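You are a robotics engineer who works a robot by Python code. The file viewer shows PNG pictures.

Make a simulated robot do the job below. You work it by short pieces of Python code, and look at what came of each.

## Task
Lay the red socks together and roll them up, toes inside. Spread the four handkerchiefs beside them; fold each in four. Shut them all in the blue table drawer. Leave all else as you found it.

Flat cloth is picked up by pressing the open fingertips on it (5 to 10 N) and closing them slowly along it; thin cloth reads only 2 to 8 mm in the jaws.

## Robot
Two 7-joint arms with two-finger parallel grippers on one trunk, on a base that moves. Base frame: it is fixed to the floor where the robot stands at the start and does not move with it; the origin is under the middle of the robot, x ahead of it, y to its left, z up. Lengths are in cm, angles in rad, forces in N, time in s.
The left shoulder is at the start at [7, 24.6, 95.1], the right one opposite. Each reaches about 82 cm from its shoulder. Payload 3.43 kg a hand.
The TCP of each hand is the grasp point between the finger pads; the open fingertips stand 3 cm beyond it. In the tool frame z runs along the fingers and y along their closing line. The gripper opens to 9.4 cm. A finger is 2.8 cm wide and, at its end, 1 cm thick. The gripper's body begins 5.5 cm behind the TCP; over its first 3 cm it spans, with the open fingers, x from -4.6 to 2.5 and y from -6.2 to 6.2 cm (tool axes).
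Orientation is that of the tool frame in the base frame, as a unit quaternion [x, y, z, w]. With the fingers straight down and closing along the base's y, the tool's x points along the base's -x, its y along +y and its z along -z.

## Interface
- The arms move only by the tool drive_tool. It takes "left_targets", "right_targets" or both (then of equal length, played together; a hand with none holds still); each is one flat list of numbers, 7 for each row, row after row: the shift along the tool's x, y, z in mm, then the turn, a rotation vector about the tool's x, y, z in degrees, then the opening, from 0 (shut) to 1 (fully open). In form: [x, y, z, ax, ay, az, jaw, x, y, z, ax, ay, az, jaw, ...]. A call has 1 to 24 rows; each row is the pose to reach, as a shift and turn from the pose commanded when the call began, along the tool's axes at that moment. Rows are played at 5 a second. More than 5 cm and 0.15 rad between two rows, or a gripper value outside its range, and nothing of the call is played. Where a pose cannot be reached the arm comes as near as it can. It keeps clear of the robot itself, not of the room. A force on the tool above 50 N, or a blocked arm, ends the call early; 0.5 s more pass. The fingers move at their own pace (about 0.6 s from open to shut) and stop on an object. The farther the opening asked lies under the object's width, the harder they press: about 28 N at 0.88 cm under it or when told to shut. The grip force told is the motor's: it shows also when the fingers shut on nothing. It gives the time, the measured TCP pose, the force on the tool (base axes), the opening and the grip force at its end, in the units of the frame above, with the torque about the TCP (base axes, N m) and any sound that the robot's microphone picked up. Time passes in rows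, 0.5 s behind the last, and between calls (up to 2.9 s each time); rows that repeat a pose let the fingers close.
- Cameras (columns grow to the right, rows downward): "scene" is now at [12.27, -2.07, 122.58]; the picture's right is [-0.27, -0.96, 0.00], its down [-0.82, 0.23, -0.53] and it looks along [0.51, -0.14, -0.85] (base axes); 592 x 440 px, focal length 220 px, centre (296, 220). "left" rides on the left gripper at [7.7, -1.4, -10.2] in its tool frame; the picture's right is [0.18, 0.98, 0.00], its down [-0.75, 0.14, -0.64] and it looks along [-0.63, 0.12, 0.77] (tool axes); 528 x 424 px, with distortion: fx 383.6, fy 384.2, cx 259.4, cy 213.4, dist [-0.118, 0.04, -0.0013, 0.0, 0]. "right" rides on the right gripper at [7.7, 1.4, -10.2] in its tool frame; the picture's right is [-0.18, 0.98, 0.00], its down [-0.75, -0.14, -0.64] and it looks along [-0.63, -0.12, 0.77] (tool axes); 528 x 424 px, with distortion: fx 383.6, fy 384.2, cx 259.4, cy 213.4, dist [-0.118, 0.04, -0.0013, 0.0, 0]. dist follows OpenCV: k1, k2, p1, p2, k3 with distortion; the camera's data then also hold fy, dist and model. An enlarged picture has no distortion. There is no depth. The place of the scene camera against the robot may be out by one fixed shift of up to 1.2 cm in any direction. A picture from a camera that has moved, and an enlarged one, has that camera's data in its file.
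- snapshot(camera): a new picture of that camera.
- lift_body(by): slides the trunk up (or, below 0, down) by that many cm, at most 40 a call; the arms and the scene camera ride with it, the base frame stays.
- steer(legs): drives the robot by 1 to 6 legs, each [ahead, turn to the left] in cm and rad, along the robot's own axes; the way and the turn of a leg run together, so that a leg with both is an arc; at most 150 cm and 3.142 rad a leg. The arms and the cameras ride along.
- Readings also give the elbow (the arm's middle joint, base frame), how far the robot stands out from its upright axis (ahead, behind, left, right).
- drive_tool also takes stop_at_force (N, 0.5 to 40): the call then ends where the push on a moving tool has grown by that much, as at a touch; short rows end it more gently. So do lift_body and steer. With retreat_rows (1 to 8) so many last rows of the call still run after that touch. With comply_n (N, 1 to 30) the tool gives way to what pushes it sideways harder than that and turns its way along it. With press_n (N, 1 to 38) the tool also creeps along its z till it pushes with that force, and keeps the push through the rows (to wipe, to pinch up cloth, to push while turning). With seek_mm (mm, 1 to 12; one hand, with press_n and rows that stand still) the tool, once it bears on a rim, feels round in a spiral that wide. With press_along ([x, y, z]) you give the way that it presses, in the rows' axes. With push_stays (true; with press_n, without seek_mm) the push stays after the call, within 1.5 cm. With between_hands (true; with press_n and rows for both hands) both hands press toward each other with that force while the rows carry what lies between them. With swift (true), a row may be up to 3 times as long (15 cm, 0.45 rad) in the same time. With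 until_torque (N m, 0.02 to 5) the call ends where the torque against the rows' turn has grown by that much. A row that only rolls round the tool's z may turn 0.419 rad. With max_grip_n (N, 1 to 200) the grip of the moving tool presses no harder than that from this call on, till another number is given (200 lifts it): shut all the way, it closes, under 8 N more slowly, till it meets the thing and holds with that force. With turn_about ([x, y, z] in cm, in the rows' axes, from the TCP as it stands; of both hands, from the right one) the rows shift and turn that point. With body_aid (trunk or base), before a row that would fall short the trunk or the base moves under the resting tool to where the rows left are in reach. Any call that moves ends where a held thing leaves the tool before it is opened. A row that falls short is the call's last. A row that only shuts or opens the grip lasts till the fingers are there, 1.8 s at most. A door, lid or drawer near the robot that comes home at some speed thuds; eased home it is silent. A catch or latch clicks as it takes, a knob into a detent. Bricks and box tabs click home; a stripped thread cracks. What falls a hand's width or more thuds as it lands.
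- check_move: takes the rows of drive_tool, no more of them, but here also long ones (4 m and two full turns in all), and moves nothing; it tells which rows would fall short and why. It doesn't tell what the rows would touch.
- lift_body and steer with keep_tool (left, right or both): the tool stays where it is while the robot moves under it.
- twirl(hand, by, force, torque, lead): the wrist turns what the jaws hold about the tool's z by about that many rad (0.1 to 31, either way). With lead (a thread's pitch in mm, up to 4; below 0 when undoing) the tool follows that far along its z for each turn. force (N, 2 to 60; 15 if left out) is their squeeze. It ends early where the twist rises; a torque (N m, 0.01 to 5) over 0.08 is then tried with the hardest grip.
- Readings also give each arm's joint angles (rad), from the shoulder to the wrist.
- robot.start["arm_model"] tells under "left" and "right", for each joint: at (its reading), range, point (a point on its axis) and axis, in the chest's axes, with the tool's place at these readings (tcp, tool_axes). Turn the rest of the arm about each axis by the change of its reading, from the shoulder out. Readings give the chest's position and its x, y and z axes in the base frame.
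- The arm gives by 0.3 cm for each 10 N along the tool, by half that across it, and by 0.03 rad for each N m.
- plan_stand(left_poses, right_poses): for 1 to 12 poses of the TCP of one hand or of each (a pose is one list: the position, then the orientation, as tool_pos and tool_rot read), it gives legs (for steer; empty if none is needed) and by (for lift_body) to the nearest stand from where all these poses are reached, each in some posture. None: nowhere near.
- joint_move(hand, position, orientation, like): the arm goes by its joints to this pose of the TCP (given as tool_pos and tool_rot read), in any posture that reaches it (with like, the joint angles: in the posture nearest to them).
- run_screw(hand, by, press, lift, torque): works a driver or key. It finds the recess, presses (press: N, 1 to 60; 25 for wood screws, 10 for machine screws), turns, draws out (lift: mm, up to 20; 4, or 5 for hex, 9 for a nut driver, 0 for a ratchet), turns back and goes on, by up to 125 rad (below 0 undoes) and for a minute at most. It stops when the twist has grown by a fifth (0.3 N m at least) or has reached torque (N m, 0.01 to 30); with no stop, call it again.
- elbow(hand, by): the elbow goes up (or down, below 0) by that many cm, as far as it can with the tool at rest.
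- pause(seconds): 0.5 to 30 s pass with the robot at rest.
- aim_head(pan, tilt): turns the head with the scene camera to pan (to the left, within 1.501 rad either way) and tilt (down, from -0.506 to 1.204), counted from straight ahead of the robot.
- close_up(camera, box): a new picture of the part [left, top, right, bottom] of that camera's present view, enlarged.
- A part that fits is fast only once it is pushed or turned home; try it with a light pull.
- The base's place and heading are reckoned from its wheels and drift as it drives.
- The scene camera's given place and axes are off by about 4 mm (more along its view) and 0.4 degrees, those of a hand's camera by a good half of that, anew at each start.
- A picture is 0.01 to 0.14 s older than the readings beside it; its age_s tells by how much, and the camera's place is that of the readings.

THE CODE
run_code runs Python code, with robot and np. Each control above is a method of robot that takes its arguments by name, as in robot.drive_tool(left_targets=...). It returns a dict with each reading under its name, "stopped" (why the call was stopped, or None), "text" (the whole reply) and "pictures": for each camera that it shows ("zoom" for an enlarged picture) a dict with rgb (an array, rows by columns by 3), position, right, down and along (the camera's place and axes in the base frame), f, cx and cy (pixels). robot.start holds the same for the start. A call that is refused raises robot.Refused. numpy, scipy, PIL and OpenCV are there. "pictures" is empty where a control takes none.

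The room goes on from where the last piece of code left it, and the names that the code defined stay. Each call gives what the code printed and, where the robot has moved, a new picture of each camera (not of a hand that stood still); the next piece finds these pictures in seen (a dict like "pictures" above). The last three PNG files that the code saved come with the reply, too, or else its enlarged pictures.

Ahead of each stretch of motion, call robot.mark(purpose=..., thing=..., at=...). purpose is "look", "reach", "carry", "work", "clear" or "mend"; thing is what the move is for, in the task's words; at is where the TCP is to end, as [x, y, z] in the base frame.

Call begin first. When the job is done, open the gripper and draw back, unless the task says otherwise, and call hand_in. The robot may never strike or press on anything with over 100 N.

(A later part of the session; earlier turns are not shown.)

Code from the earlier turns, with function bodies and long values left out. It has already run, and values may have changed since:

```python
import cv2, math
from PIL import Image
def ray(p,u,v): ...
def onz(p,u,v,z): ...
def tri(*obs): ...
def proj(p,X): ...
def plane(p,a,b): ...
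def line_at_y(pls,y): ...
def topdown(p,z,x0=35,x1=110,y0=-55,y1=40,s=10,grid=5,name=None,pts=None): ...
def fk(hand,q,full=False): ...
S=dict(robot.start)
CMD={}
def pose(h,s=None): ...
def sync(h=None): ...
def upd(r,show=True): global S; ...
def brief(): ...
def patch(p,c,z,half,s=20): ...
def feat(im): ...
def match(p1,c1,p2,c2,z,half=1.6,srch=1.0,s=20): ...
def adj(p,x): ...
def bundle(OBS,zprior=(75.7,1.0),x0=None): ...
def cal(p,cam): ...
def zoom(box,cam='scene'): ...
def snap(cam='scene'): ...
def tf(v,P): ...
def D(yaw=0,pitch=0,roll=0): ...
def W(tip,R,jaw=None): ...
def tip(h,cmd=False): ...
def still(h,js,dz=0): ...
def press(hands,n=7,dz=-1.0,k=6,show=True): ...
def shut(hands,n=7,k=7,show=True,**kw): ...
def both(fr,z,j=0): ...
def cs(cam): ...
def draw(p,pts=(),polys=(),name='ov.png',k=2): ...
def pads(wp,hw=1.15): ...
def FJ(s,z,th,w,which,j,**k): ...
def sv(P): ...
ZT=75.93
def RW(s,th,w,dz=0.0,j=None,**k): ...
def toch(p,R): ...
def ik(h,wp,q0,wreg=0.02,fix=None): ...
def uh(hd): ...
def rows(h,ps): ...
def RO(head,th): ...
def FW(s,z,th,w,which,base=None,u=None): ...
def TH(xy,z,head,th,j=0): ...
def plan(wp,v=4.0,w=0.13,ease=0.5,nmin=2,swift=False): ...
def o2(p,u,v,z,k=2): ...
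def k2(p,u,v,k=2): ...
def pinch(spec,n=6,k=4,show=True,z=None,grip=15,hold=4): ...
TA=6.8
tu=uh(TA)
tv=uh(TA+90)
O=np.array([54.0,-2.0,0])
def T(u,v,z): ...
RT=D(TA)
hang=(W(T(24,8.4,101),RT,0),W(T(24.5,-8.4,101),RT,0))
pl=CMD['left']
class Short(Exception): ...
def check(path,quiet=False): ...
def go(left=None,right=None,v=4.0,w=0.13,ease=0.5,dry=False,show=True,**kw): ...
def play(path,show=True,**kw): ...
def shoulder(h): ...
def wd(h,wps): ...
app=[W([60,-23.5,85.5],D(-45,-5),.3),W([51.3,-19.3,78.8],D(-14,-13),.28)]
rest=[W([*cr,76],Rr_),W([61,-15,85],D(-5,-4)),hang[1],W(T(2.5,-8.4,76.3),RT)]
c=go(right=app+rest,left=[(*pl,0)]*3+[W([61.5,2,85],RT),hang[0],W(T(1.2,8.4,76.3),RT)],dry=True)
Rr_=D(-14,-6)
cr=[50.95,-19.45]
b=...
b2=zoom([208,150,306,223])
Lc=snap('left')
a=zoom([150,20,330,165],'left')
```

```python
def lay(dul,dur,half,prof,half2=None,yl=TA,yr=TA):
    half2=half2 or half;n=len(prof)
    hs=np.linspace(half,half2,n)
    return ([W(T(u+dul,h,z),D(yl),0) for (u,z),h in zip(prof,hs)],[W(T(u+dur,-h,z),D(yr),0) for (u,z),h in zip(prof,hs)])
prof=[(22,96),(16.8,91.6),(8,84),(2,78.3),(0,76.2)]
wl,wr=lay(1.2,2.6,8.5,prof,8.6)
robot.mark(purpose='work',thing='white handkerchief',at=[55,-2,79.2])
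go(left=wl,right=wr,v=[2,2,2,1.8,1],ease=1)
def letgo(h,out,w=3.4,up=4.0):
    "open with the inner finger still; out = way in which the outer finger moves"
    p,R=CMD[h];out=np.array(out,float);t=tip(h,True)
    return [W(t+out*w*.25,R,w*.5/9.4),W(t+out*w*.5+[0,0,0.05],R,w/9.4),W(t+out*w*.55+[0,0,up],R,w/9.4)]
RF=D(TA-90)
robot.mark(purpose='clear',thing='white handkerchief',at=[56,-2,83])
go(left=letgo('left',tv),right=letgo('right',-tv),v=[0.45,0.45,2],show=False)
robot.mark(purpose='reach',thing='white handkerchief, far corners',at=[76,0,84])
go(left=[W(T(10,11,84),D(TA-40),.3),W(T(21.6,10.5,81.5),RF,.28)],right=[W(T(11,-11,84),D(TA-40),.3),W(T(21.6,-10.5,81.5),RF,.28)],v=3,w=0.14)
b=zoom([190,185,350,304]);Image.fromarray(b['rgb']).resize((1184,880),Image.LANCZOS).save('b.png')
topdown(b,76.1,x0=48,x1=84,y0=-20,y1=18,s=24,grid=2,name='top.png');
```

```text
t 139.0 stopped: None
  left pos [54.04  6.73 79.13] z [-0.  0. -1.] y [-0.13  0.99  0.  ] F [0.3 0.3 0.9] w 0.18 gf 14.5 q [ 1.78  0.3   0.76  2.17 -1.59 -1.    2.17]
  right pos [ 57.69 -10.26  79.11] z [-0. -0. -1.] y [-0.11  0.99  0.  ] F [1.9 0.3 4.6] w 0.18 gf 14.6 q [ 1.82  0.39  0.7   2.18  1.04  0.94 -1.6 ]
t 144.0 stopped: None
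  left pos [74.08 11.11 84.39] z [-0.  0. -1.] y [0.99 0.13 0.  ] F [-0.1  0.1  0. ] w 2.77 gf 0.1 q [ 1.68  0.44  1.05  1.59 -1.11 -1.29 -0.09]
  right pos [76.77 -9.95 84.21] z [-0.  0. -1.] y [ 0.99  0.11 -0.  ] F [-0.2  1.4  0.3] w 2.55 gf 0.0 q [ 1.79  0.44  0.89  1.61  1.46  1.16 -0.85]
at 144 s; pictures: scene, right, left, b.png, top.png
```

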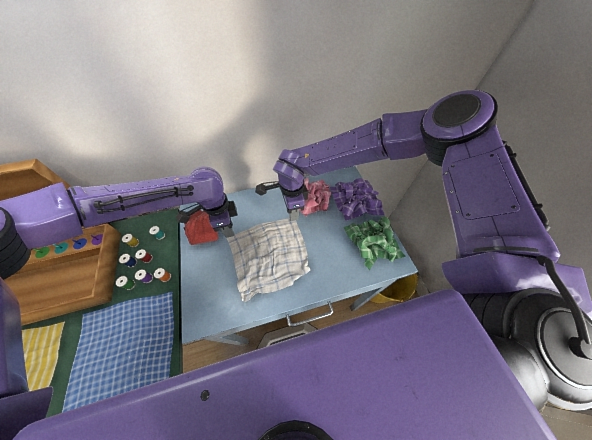

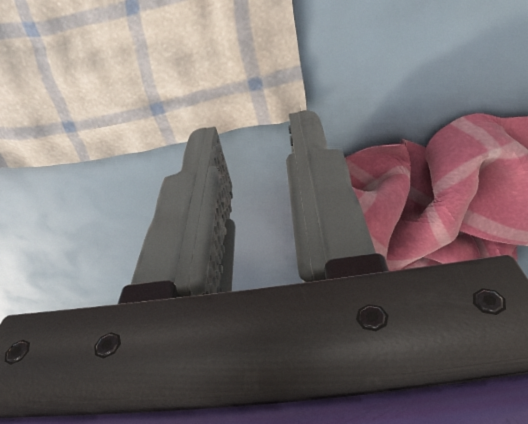

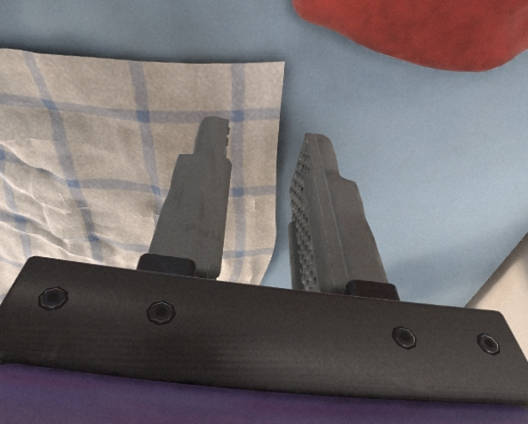

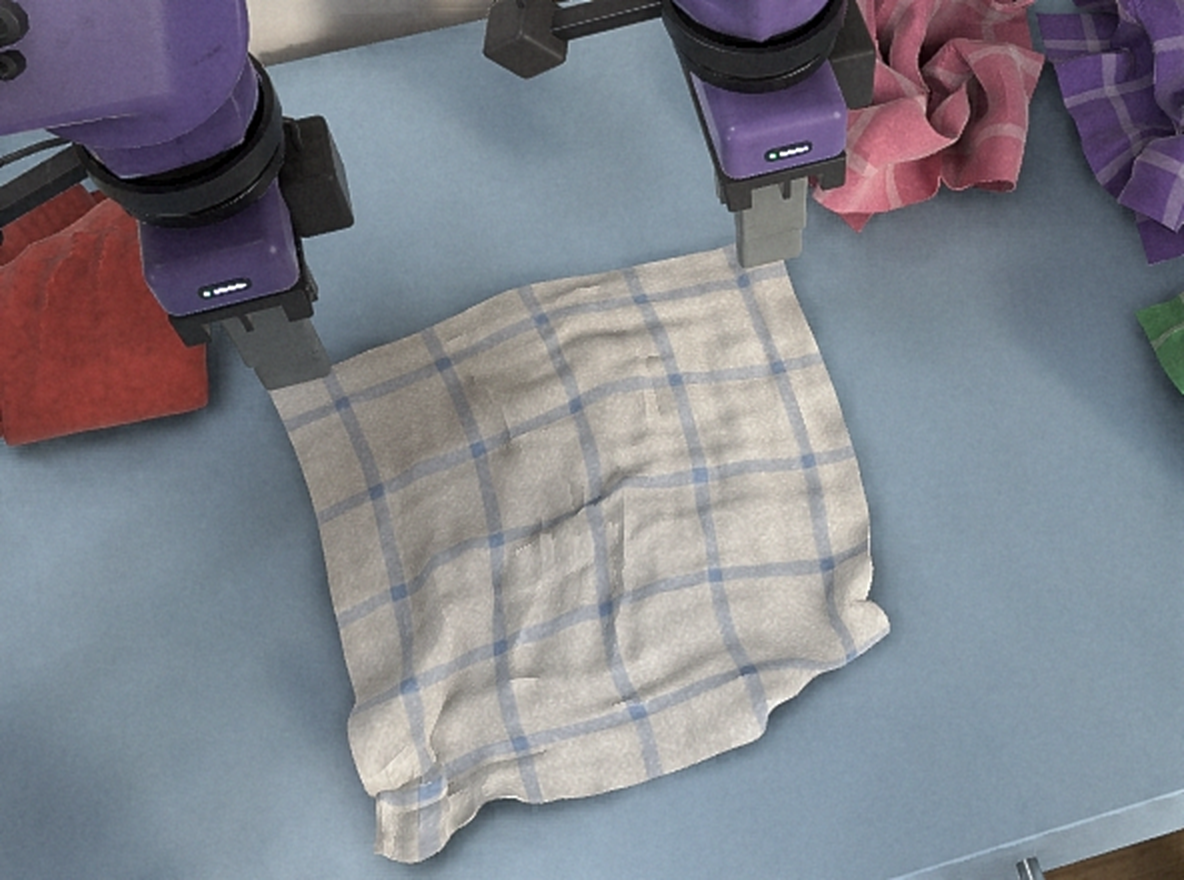

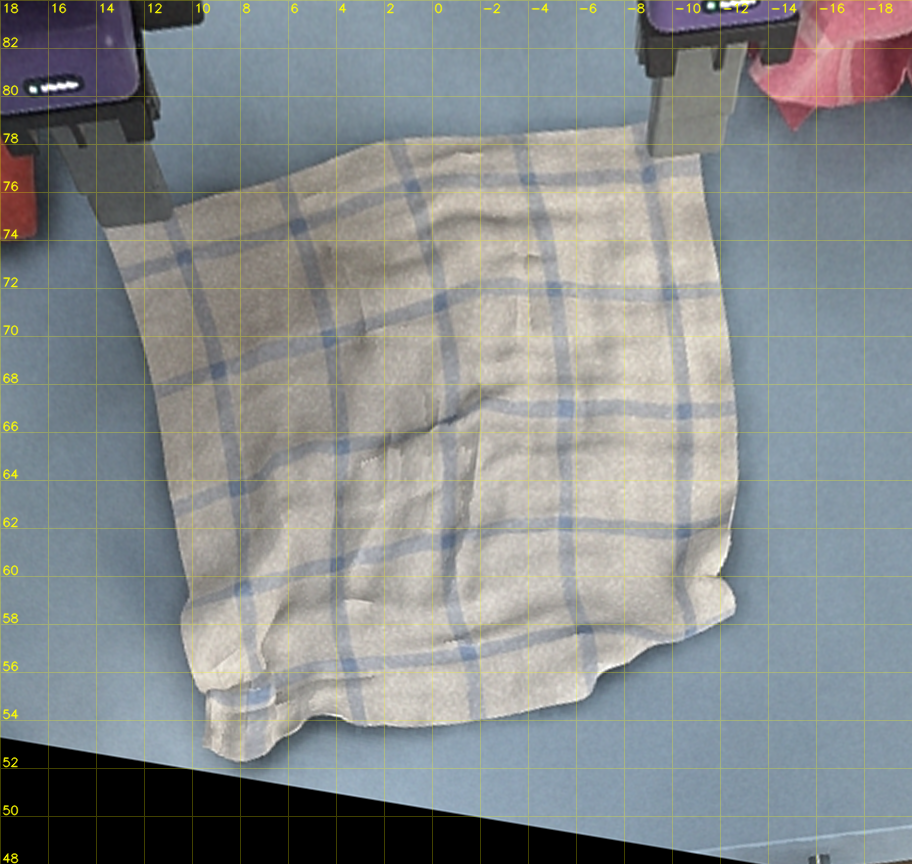

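```python
Lc=snap('left');Rc=snap('right')
def tuv(P): return np.array([(P-O)@tu,(P-O)@tv,P[2]])
for zz in (76.05,76.6):
    print(zz,'L corner',tuv(onz(Lc,284,61,zz)),'far edge',tuv(onz(Lc,277,200,zz)),'side',tuv(onz(Lc,130,59,zz)))
    print(zz,'R corner',tuv(onz(Rc,306,110,zz)),'far edge',tuv(onz(Rc,294,10,zz)),'side',tuv(onz(Rc,150,150,zz)))
print('x left',tuv(tri((Lc,238,115),k2(b,343,404))[0]),tri((Lc,238,115),k2(b,343,404))[1])
print('x left2',tuv(tri((Lc,140,115),k2(b,377,492))[0]),tuv(tri((Lc,155,189),k2(b,443,365))[0]) )
print('x right',tuv(tri((Rc,255,85),k2(b,744,281))[0]),tri((Rc,255,85),k2(b,744,281))[1],tuv(tri((Rc,158,109),k2(b,777,367))[0]),tuv(tri((Rc,69,127),k2(b,808,461))[0]))
```

```text
76.05 L corner [22.29 12.63 76.05] far edge [23.8   4.35 76.05] side [14.97 11.38 76.05]
76.05 R corner [ 23.87 -11.6   76.05] far edge [23.93 -6.71 76.05] side [ 15.07 -12.33  76.05]
76.6 L corner [22.22 12.8  76.6 ] far edge [23.69  4.76 76.6 ] side [15.12 11.58 76.6 ]
76.6 R corner [ 23.86 -11.34  76.6 ] far edge [23.91 -6.6  76.6 ] side [ 15.31 -12.05  76.6 ]
x left [20.45  9.77 76.53] [0.15, 0.15]
x left2 [15.56  8.92 76.66] [17.98  5.57 79.85]
x right [21.58 -9.68 76.36] [0.01, 0.01] [16.55 -9.89 76.55] [11.53 -9.86 76.62]
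at 144 s; pictures: none, as the robot has not moved
```

```python
cl=T(20.45,11.05,0);cr=T(21.8,-10.35,0);Rl=D(TA-90+8);Rr_=D(TA-90)
robot.mark(purpose='mend',thing='white handkerchief, far corners',at=[75,0,79])
go(left=[W(cl+[0,0,76.7],Rl,.28)],right=[W(cr+[0,0,76.7],Rr_,.28)],v=1.6,show=False)
pinch({'left':(cl,Rl,2.6,(0,0)),'right':(cr,Rr_,2.6,(0,0))},n=5.5)
def lay(prof,half,R,du=(0,0),vc=0):
    hs=np.broadcast_to(half,len(prof))
    return dict(left=[W(T(u+du[0],vc+h,z),R,0) for (u,z),h in zip(prof,hs)],right=[W(T(u+du[1],vc-h,z),R,0) for (u,z),h in zip(prof,hs)])
if min(S['left_grip_width'],S['right_grip_width'])>0.04:
    go(**lay([(19.8,79),(12,90),(3.5,99)],[10.6,10.5,10.5],RF,vc=0.2),v=[1.5,2.8,2.8],ease=1)
    b=zoom([190,195,350,314]);Image.fromarray(b['rgb']).resize((1184,880),Image.LANCZOS).save('b.png')
```

```text
t 148.7 stopped: None
  left pos [72.88 11.53 79.05] z [ 0.  0. -1.] y [0.96 0.26 0.  ] F [-0.3 -0.1  4.6] w 0.15 gf 14.8 q [ 1.59  0.41  0.99  1.55 -1.22 -1.18  0.04]
  right pos [76.89 -9.76 79.03] z [-0.  0. -1.] y [0.99 0.12 0.  ] F [0.3 0.3 5.9] w 0.0 gf 19.6 q [ 1.66  0.39  0.88  1.51  1.44  1.08 -0.83]
at 149 s; pictures: scene, right, left
```

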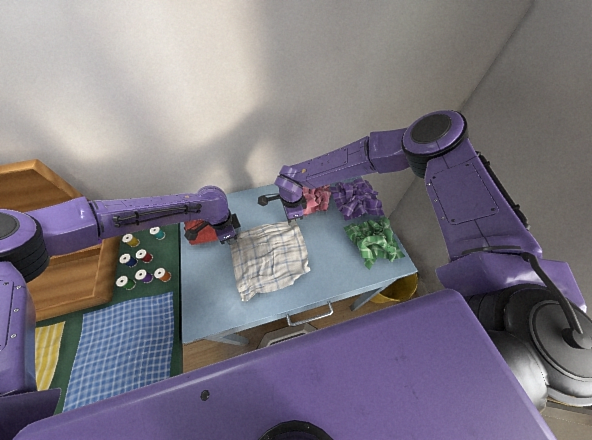

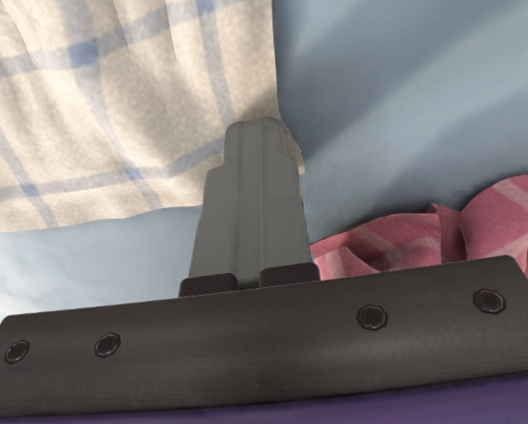

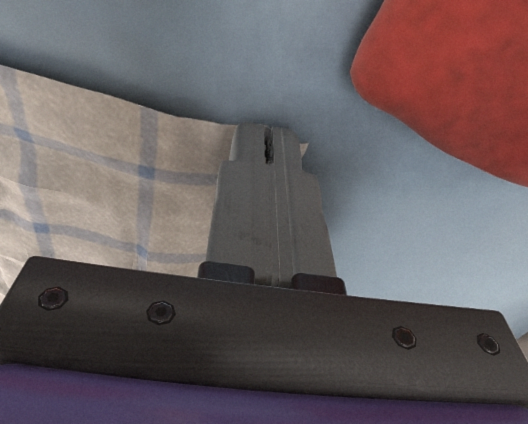

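```python
Rc=snap('right');a=zoom([150,40,380,224],'right');b=zoom([255,195,325,247])
print(S['right_wrist_torque'],S['left_wrist_torque'],tip('right'),tip('left'))
print('far edge',tuv(onz(Rc,275,20,76.05)),tuv(onz(Rc,279,110,76.05)),tuv(onz(Rc,303,172,76.05)),'stripe',tuv(onz(Rc,225,110,76.05)),'side',tuv(onz(Rc,195,205,76.05)))
```

```text
[-0.13, 0.0, -0.02] [-0.03, -0.01, -0.03] [76.89 -9.75 76.03] [72.88 11.54 76.05]
far edge [23.24 -5.64 76.05] [22.88 -8.78 76.05] [ 23.44 -11.67  76.05] stripe [20.92 -8.42 76.05] side [ 18.54 -12.55  76.05]
at 149 s; pictures: 193_zoom.png, 194_zoom.png
```

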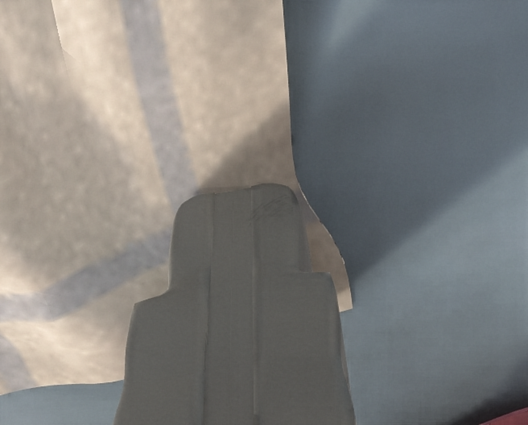

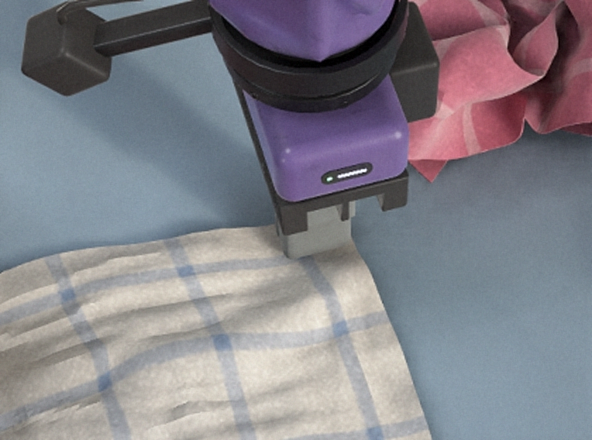

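```python
cr=T(20.5,-10.35,0)
go(right=[W(T(21.5,-10.35,77.0),Rr_,0.1),W(cr+[0,0,76.9],Rr_,3.7/9.4)],v=0.6,show=False)
pinch({'right':(cr,Rr_,3.7,(0,0))},n=8,k=6,hold=5)
if min(S['left_grip_width'],S['right_grip_width'])>0.04:
    go(**lay([(19.8,79),(12,90),(3.5,98.5)],[10.6,10.5,10.5],RF,du=(0,-0.8),vc=0.2),v=[1.5,2.8,2.8],ease=1)
    b=zoom([190,195,350,314]);Image.fromarray(b['rgb']).resize((1184,880),Image.LANCZOS).save('b.png')
```

```text
t 153.4 stopped: None
  left pos [72.86 11.54 79.05] z [ 0.  0. -1.] y [0.96 0.26 0.  ] F [-0.1  0.5  4.7] w 0.15 gf 14.9 q [ 1.59  0.41  0.99  1.55 -1.22 -1.18  0.04]
  right pos [75.57 -9.84 79.03] z [-0.  0. -1.] y [0.99 0.12 0.  ] F [0.4 1.6 8. ] w 0.22 gf 13.6 q [ 1.68  0.41  0.87  1.57  1.41  1.07 -0.78]
t 156.8 stopped: None
  left pos [ 56.27   9.12 101.22] z [-0.  0. -1.] y [ 0.99  0.12 -0.  ] F [0.4 0.  0.3] w 0.15 gf 15.2 q [ 2.21  0.68  1.11  2.34 -0.8  -1.46  0.34]
  right pos [ 58.05 -11.9  101.19] z [-0. -0. -1.] y [ 0.99  0.12 -0.  ] F [ 0.4  0.6 -0.7] w 0.22 gf 13.7 q [ 2.3   0.76  1.02  2.41  1.52  1.44 -0.55]
at 158 s; pictures: scene, right, left, b.png
```

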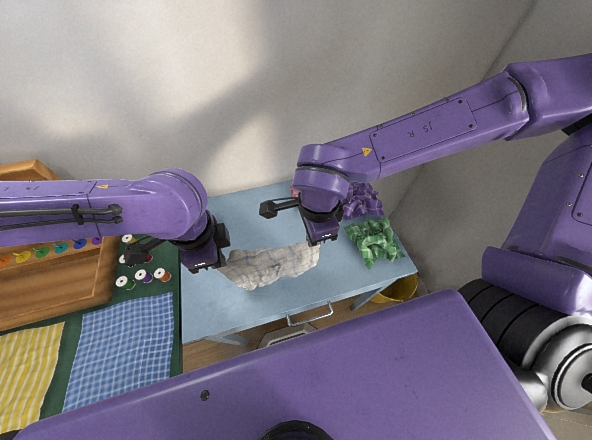

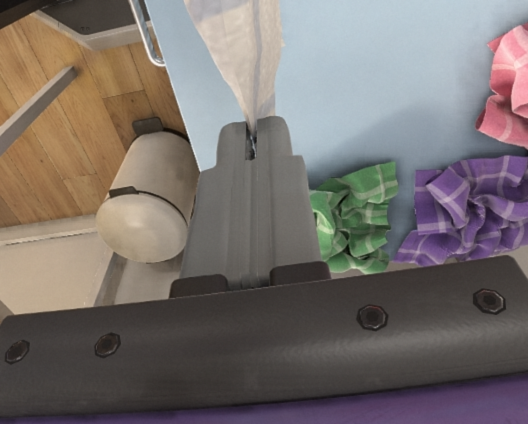

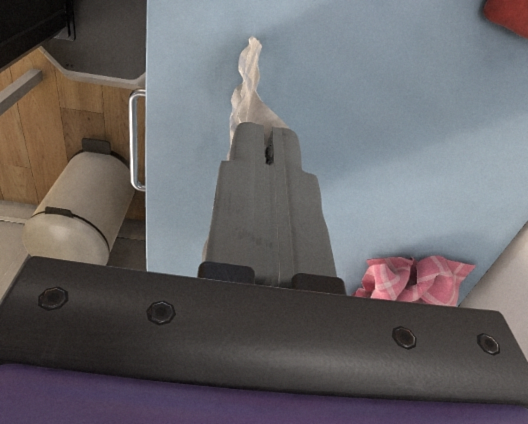

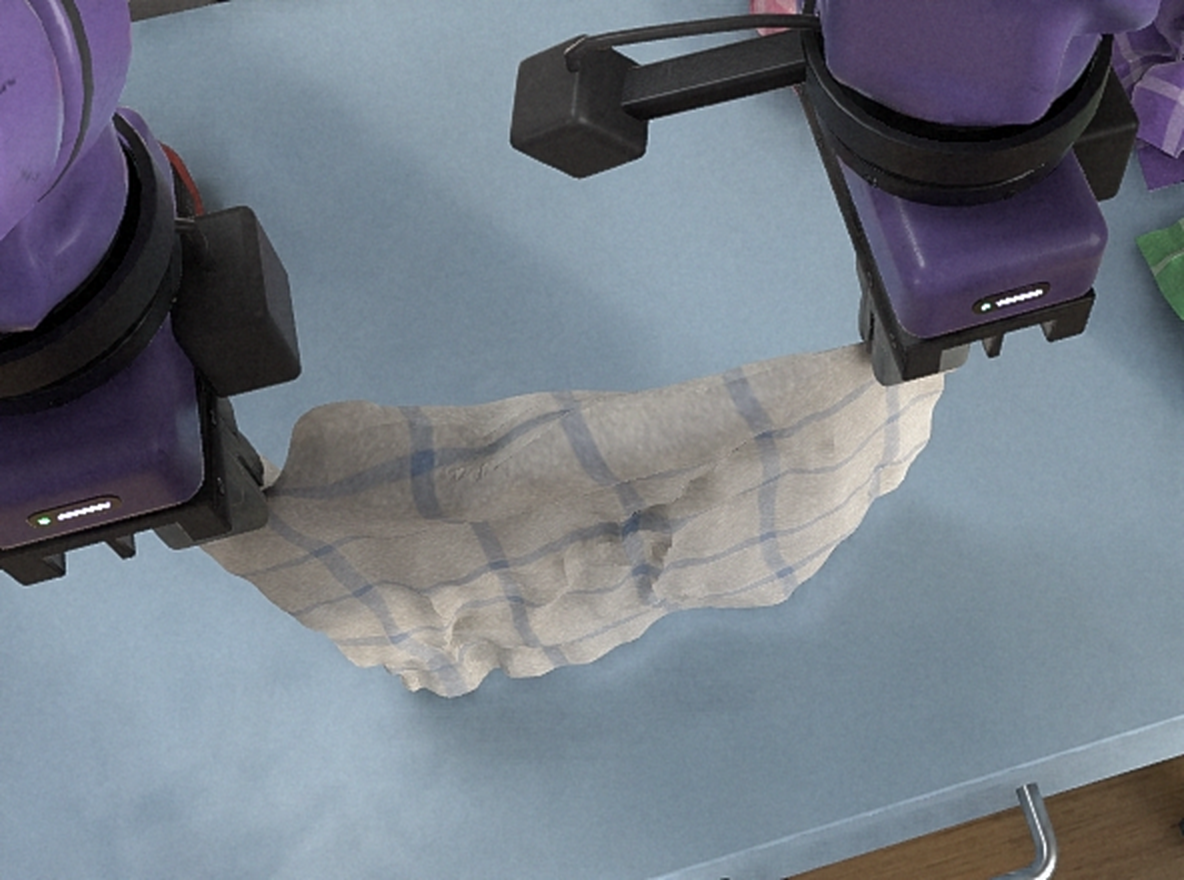

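```python
def RU(th,yaw=None): return D(TA-90 if yaw is None else yaw,0,-th)   # th>0: hand leans away from the robot
def lay(prof,half,du=(0,0),vc=0,j=0):
    hs=np.broadcast_to(half,len(prof))
    f=lambda i,sg:[W(T(q[0]+du[i],vc+sg*h,q[1]),RU(q[2] if len(q)>2 else 0),q[3]/9.4 if len(q)>3 else j) for q,h in zip(prof,hs)]
    return dict(left=f(0,1),right=f(1,-1))
robot.mark(purpose='work',thing='white handkerchief',at=[55,-2,79.3])
go(**lay([(23.5,98.5,0)],10.5,du=(0,0.3),vc=0.2),v=3,ease=1.5,show=False)
prof=[(21.5,95.3,-3),(17,91.3,-10),(9.5,84.3,-22),(5,79.2,-32),(3.4,76.9,-38)]
go(**lay(prof,[10.5,10.5,10.55,10.6,10.6],du=(0,1.0),vc=0.2),v=[1.8,2,2,1.8,1],ease=1)
b=zoom([190,185,350,304]);Image.fromarray(b['rgb']).resize((1184,880),Image.LANCZOS).save('b.png')
```

```text
t 166.9 stopped: None
  left pos [54.26  9.05 79.07] z [ 0.61  0.07 -0.79] y [0.79 0.09 0.61] F [-2.2 -2.5 -1.9] w 0.15 gf 14.6 q [ 1.54  0.29  0.68  2.34 -2.23 -1.79  1.45]
  right pos [ 57.83 -12.09  79.  ] z [ 0.61  0.07 -0.79] y [0.78 0.09 0.61] F [1.2 1.6 0.7] w 0.22 gf 12.9 q [ 1.7   0.22  0.53  2.37 -0.14  1.64  0.53]
at 167 s; pictures: scene, right, left, b.png
```

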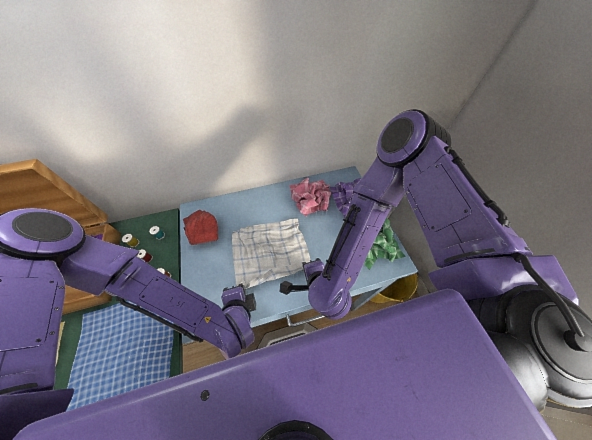

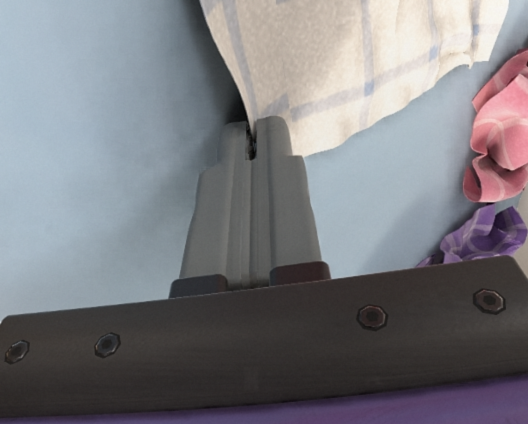

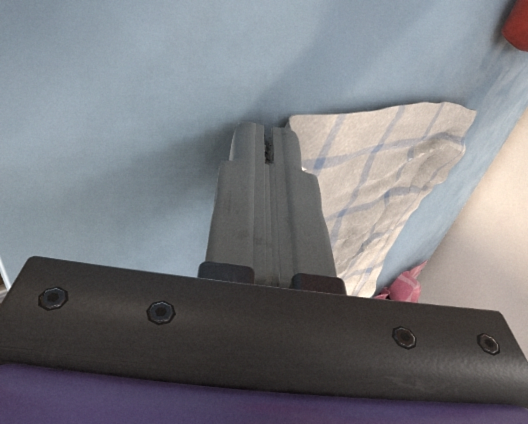

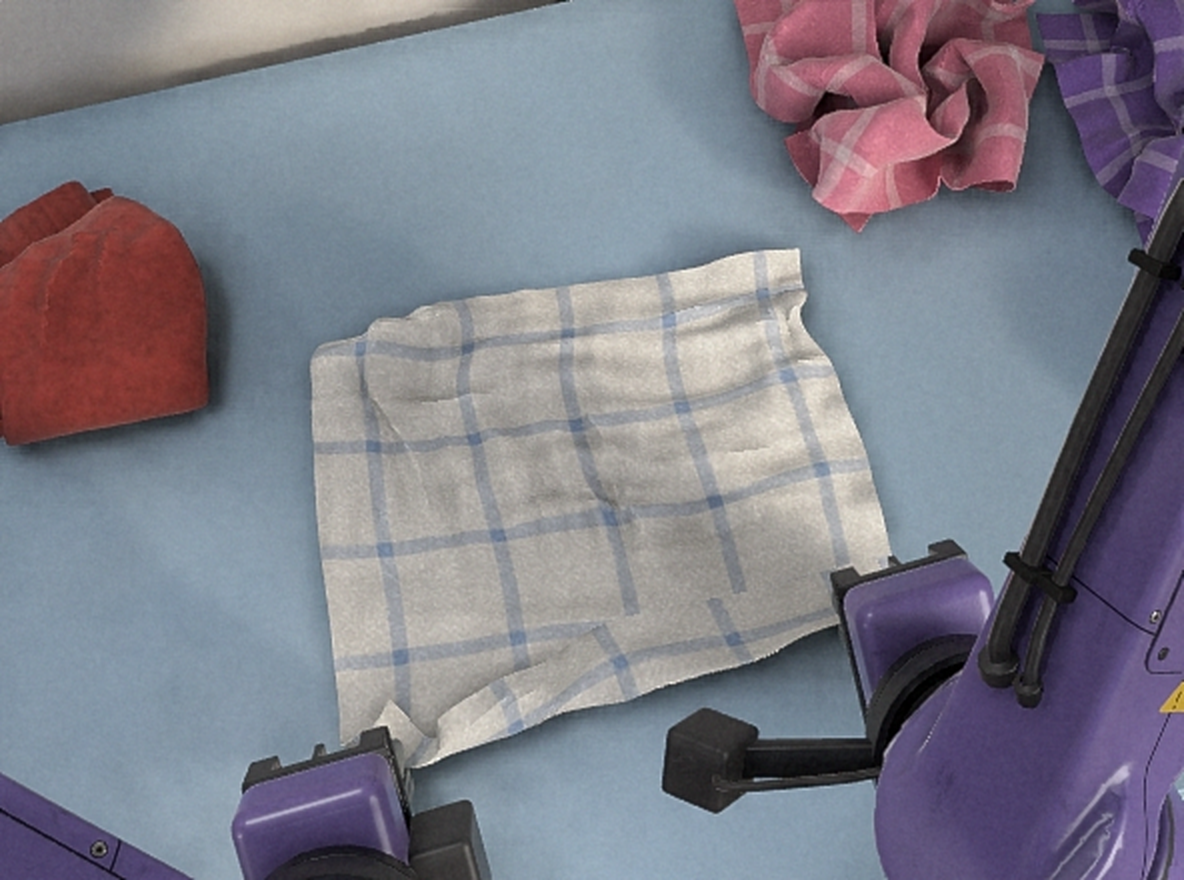

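```python
robot.mark(purpose='clear',thing='white handkerchief',at=[52,-2,83])
go(**lay([(3.9,77.4,-38,2.0),(1.8,77.7,-36,2.6),(0,79.5,-28,3.0),(0,82,-15,3.0)],10.6,du=(0,1.0),vc=0.2),v=[0.5,1,1.5,1.5],ease=0.5)
b=zoom([190,185,350,304]);Image.fromarray(b['rgb']).resize((1184,880),Image.LANCZOS).save('b.png')
```

```text
t 169.2 stopped: None
  left pos [51.92  8.78 84.72] z [ 0.25  0.03 -0.97] y [0.96 0.11 0.25] F [-0.9 -1.4 -0.6] w 2.96 gf 0.1 q [ 1.75  0.5   0.87  2.48 -1.82 -1.42  0.96]
  right pos [ 55.49 -12.37  84.59] z [ 0.25  0.02 -0.97] y [0.96 0.12 0.25] F [ 0.2  0.8 -1.1] w 2.89 gf 0.0 q [1.9  0.53 0.73 2.49 0.56 1.26 0.19]
at 169 s; pictures: scene, right, left, b.png
```

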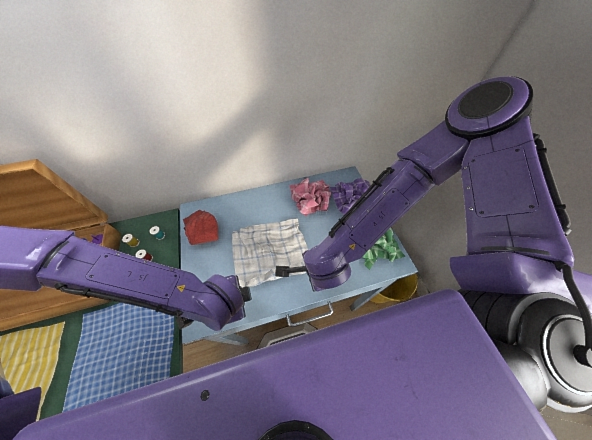

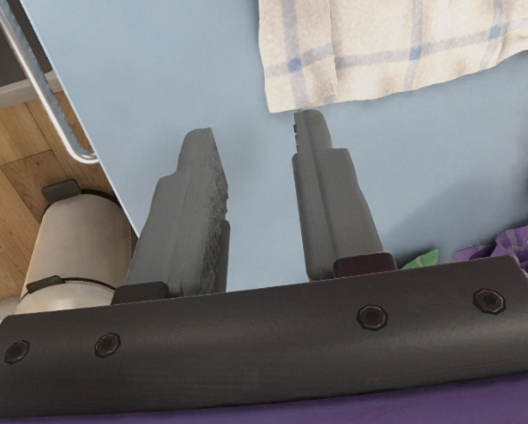

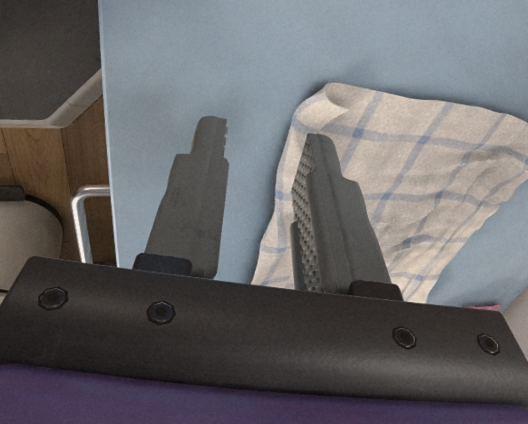

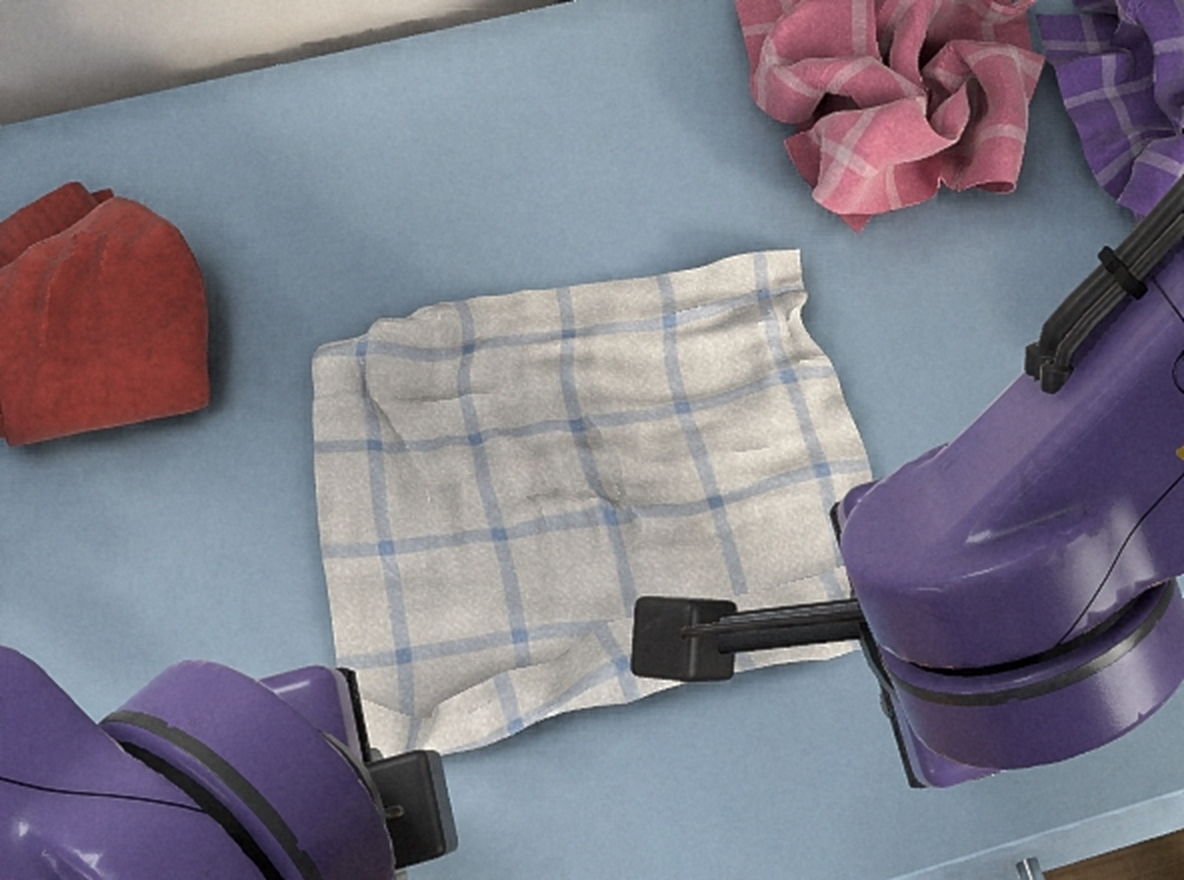

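```python
a=zoom([230,60,450,236],'left');a2=zoom([230,0,410,144],'right');Lc=snap('left');Rc=snap('right')
Image.fromarray(a['rgb']).resize((1056,848),Image.LANCZOS).save('a.png');Image.fromarray(a2['rgb']).resize((1056,848),Image.LANCZOS).save('a2.png')
def ttd(p,z,name,u0=-5,u1=28,v0=-17,v1=17,s=26,grid=2,pts=None):
    us=np.arange(u1,u0,-1/s);vs=np.arange(v1,v0,-1/s);UU,VV=np.meshgrid(us,vs,indexing='ij')
    P=O+UU[...,None]*tu+VV[...,None]*tv+np.array([0,0,z]);uv=proj(p,P).astype(np.float32)
    uv[(P-np.array(p['position']))@np.array(p['along'])<0.5]=-10
    im=cv2.remap(np.ascontiguousarray(p['rgb']),uv[...,0],uv[...,1],cv2.INTER_CUBIC);raw=im.copy();ov=im.copy()
    if grid:
        gu=range(int(np.ceil(u0/grid))*grid,int(u1)+1,grid);gv=range(int(np.ceil(v0/grid))*grid,int(v1)+1,grid)
        for x in gu: cv2.line(ov,(0,int((u1-x)*s)),(im.shape[1],int((u1-x)*s)),(255,255,0),1)
        for y in gv: cv2.line(ov,(int((v1-y)*s),0),(int((v1-y)*s),im.shape[0]),(255,255,0),1)
        im=cv2.addWeighted(ov,0.22,im,0.78,0)
        for x in gu: cv2.putText(im,str(x),(2,int((u1-x)*s)-2),cv2.FONT_HERSHEY_SIMPLEX,0.42,(255,255,0),1,cv2.LINE_AA)
        for y in gv: cv2.putText(im,str(y),(int((v1-y)*s)+2,12),cv2.FONT_HERSHEY_SIMPLEX,0.42,(255,255,0),1,cv2.LINE_AA)
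    for q in (pts if pts is not None else []): cv2.circle(im,(int((v1-q[1])*s),int((u1-q[0])*s)),3,(0,255,255),-1)
    if name: Image.fromarray(im).save(name)
    return raw
ttd(b,76.4,'top.png');
```

```text
at 169 s; pictures: a.png, a2.png, top.png
```

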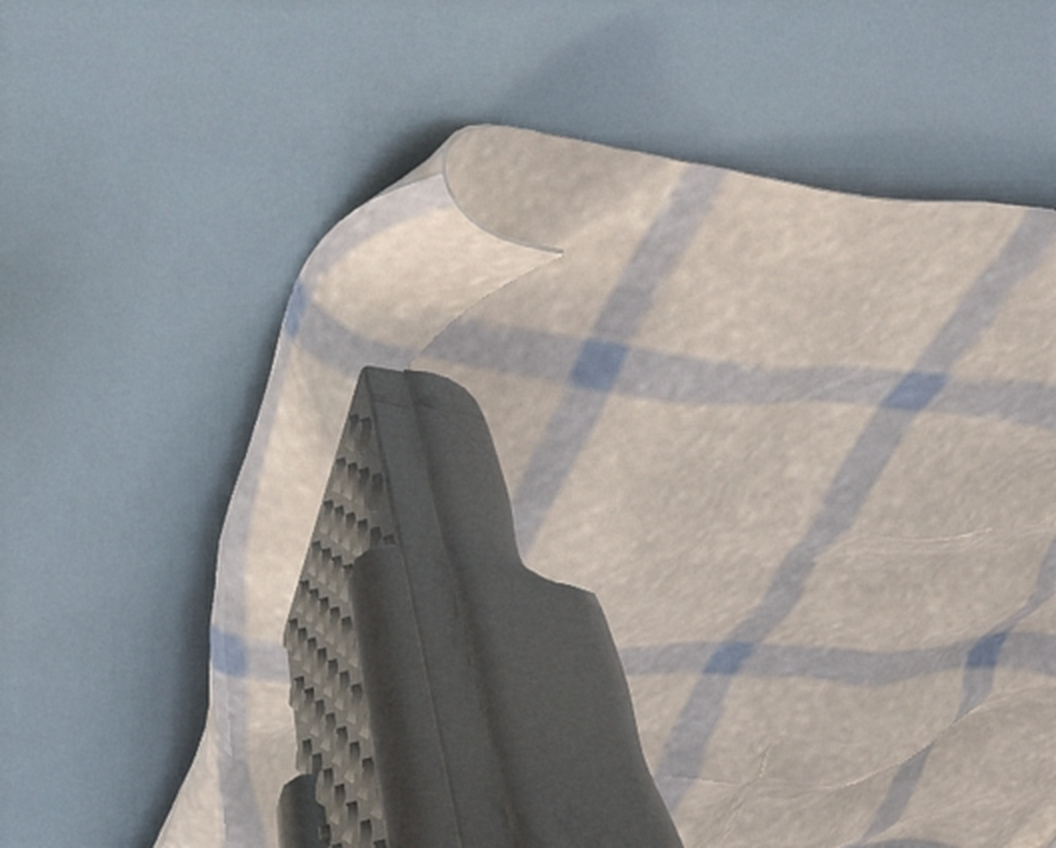

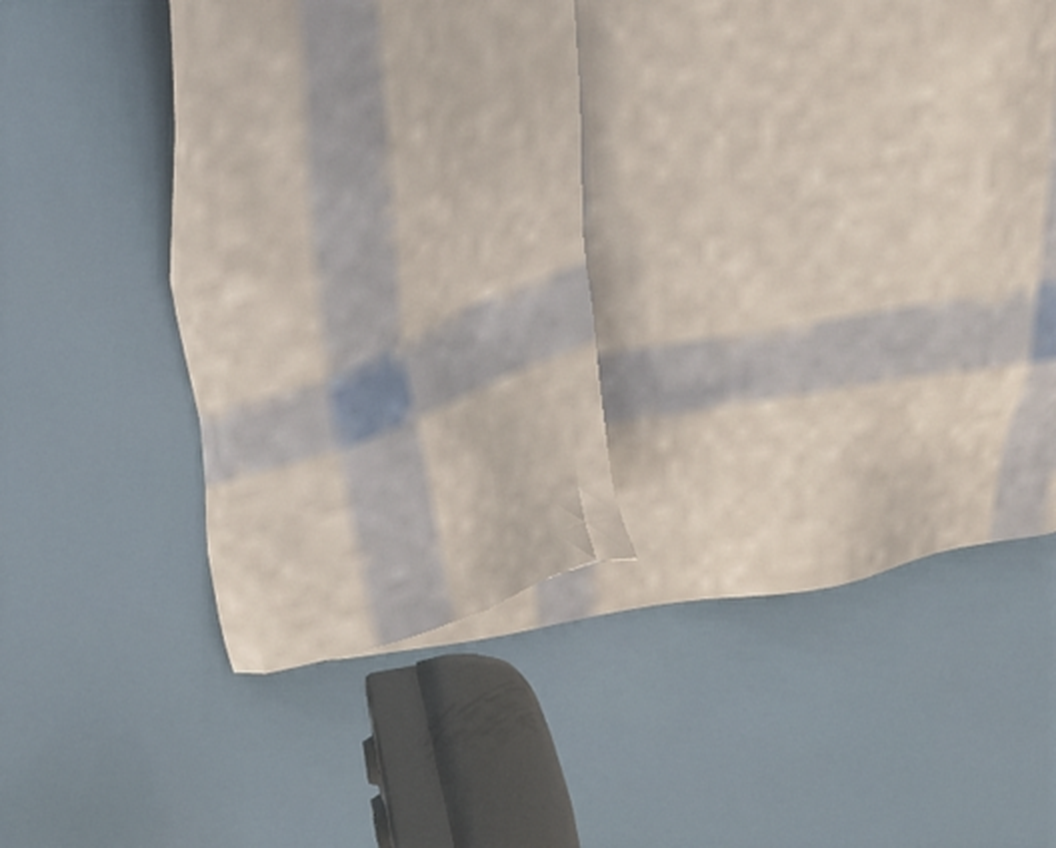

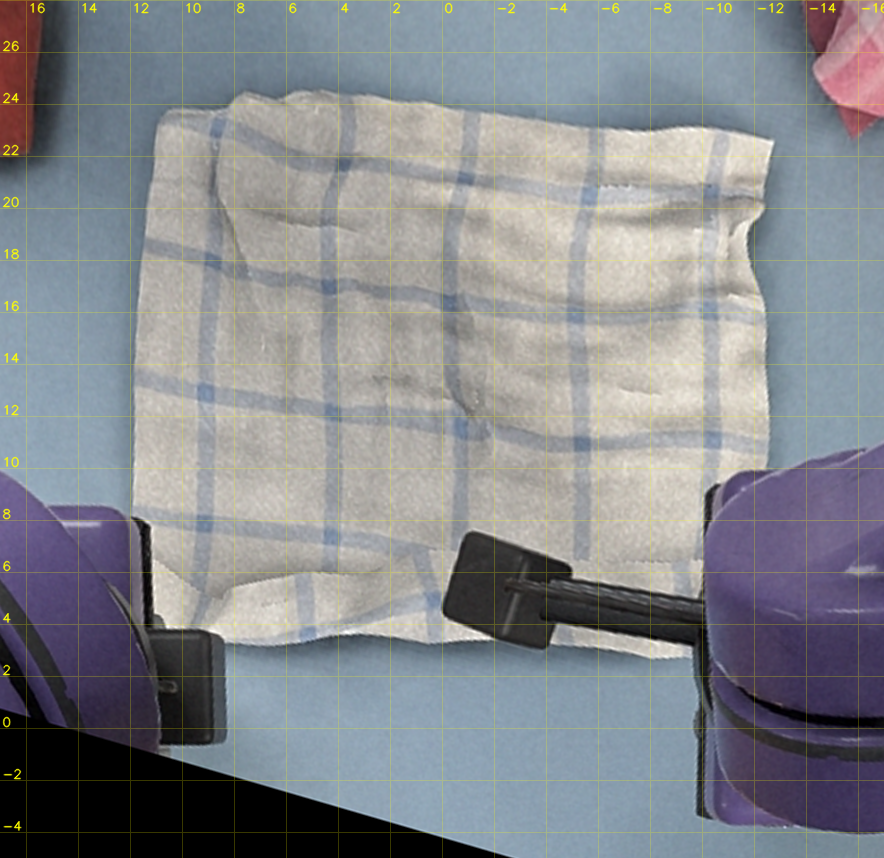

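```python
def stroke(spec,L=8.4,n=3,z=None,k=6,show=True,hold=3):
    "spec: hand -> (xy of the shut fingertips, R, way in which the stroking finger goes)"
    path={};z0=(ZT+0.3) if z is None else z
    for h,(xy,R,d) in spec.items():
        xy=np.array(xy[:2],float);d=np.array(d[:2],float)
        ps=[W([*xy,z0-0.01*i],R,0.0) for i in range(hold)]
        for i in range(1,k+1):
            wi=L*i/k;ps.append(W([*(xy+d*wi/2),z0-0.03],R,wi/9.4))
        path[h]=ps
    return play(path,show,press_n=n)
sl=T(7.5,9.3,0);sr=T(7.7,-9.8,0)
robot.mark(purpose='mend',thing='white handkerchief, near hem',at=[58,-2,79])
go(left=[W(sl+[-0.8,0,80.5],RU(-3),0),W(sl+[0,0,76.8],RU(0),0)],right=[W(sr+[-0.8,0,80.5],RU(-3),0),W(sr+[0,0,76.8],RU(0),0)],v=[2.5,1.5],show=False)
stroke({'left':(sl,RU(0),-tu),'right':(sr,RU(0),-tu)})
robot.mark(purpose='reach',thing='white handkerchief, far corners',at=[76,0,84])
go(left=[W(tip('left')+[0,0,3.5],RU(0),.9),W(T(12,10.3,83),RU(0),.5),W(T(21.2,9.8,81.5),RU(0),.36)],right=[W(tip('right')+[0,0,3.5],RU(0),.9),W(T(12,-10.5,83),RU(0),.5),W(T(20.2,-11,81.5),RU(0),.36)],v=[1.8,3,3])
b=zoom([190,185,350,304]);Image.fromarray(b['rgb']).resize((1184,880),Image.LANCZOS).save('b.png');ttd(b,76.3,'top.png');
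```

```text
t 173.4 stopped: None
  left pos [56.13  7.77 79.07] z [-0.  0. -1.] y [0.99 0.12 0.  ] F [1.6 0.3 3.5] w 8.44 gf 0.2 q [ 1.63  0.47  0.9   2.12 -1.58 -1.18  0.49]
  right pos [ 58.69 -11.38  79.05] z [-0. -0. -1.] y [ 0.99  0.12 -0.  ] F [2.5 1.1 3.4] w 8.4 gf 0.0 q [ 1.74  0.51  0.76  2.17  0.98  1.05 -0.16]
t 176.0 stopped: None
  left pos [73.91 10.16 84.39] z [-0.   -0.01 -1.  ] y [ 0.99  0.12 -0.  ] F [ 0.3 -0.1  0.5] w 3.51 gf 0.0 q [ 1.64  0.43  1.08  1.58 -1.13 -1.31 -0.08]
  right pos [ 75.32 -10.56  84.38] z [-0. -0. -1.] y [ 0.99  0.12 -0.  ] F [ 0.4  1.  -0.3] w 3.51 gf 0.2 q [ 1.8   0.48  0.89  1.68  1.43  1.16 -0.81]
at 176 s; pictures: scene, right, left, b.png, top.png
```

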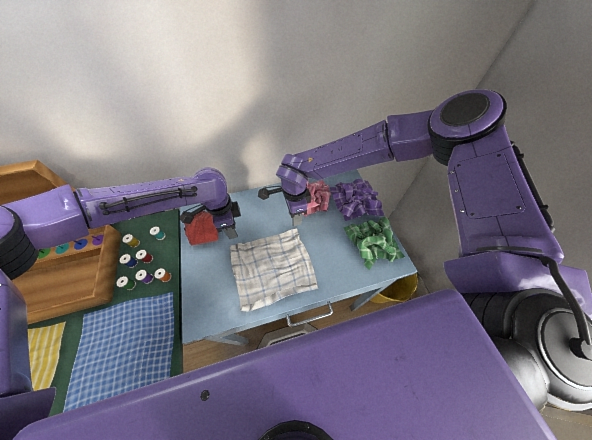

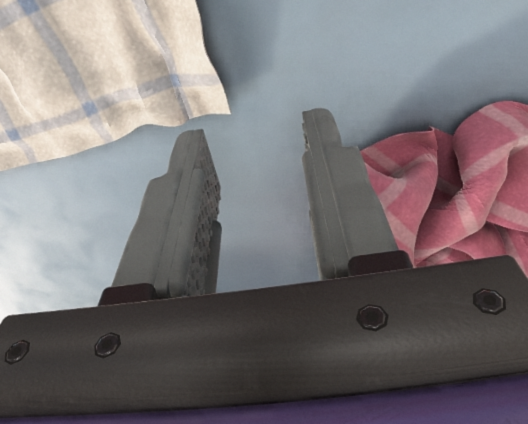

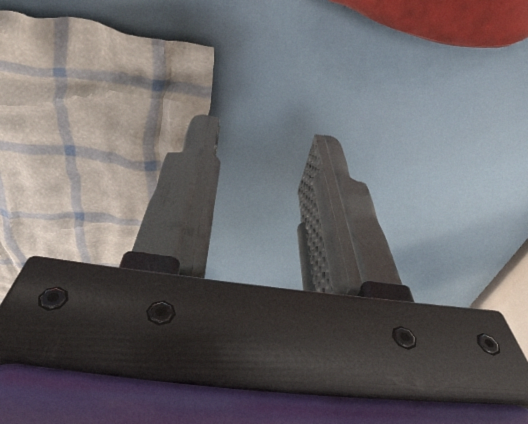

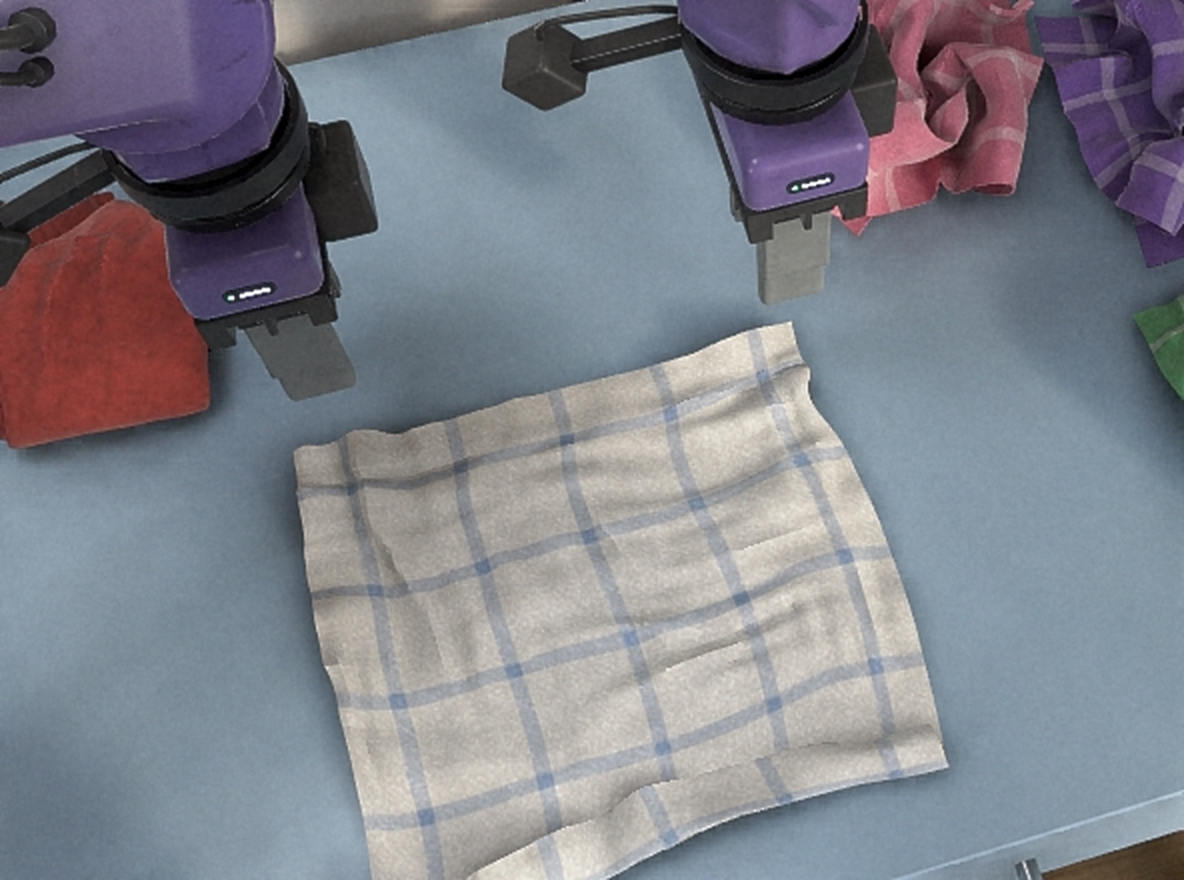

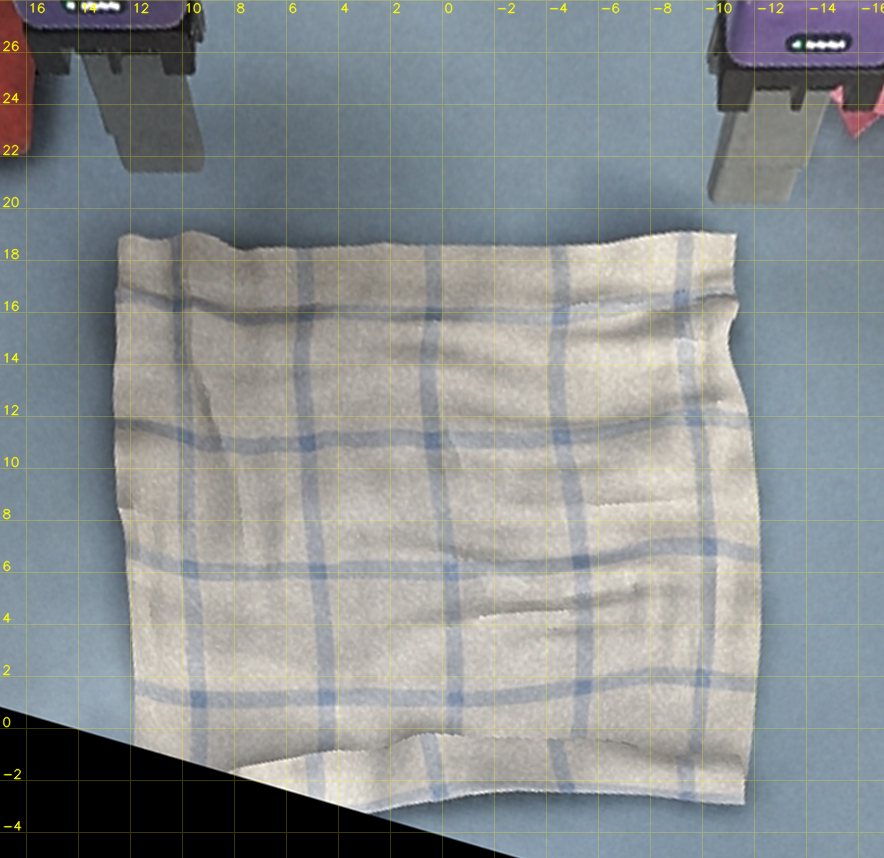

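```python
b=zoom([222,240,330,320]);Image.fromarray(b['rgb']).resize((1184,880),Image.LANCZOS).save('b.png');ttd(b,76.3,'top.png',u0=-9,u1=12,s=28);
```

```text
at 176 s; pictures: b.png, top.png
```

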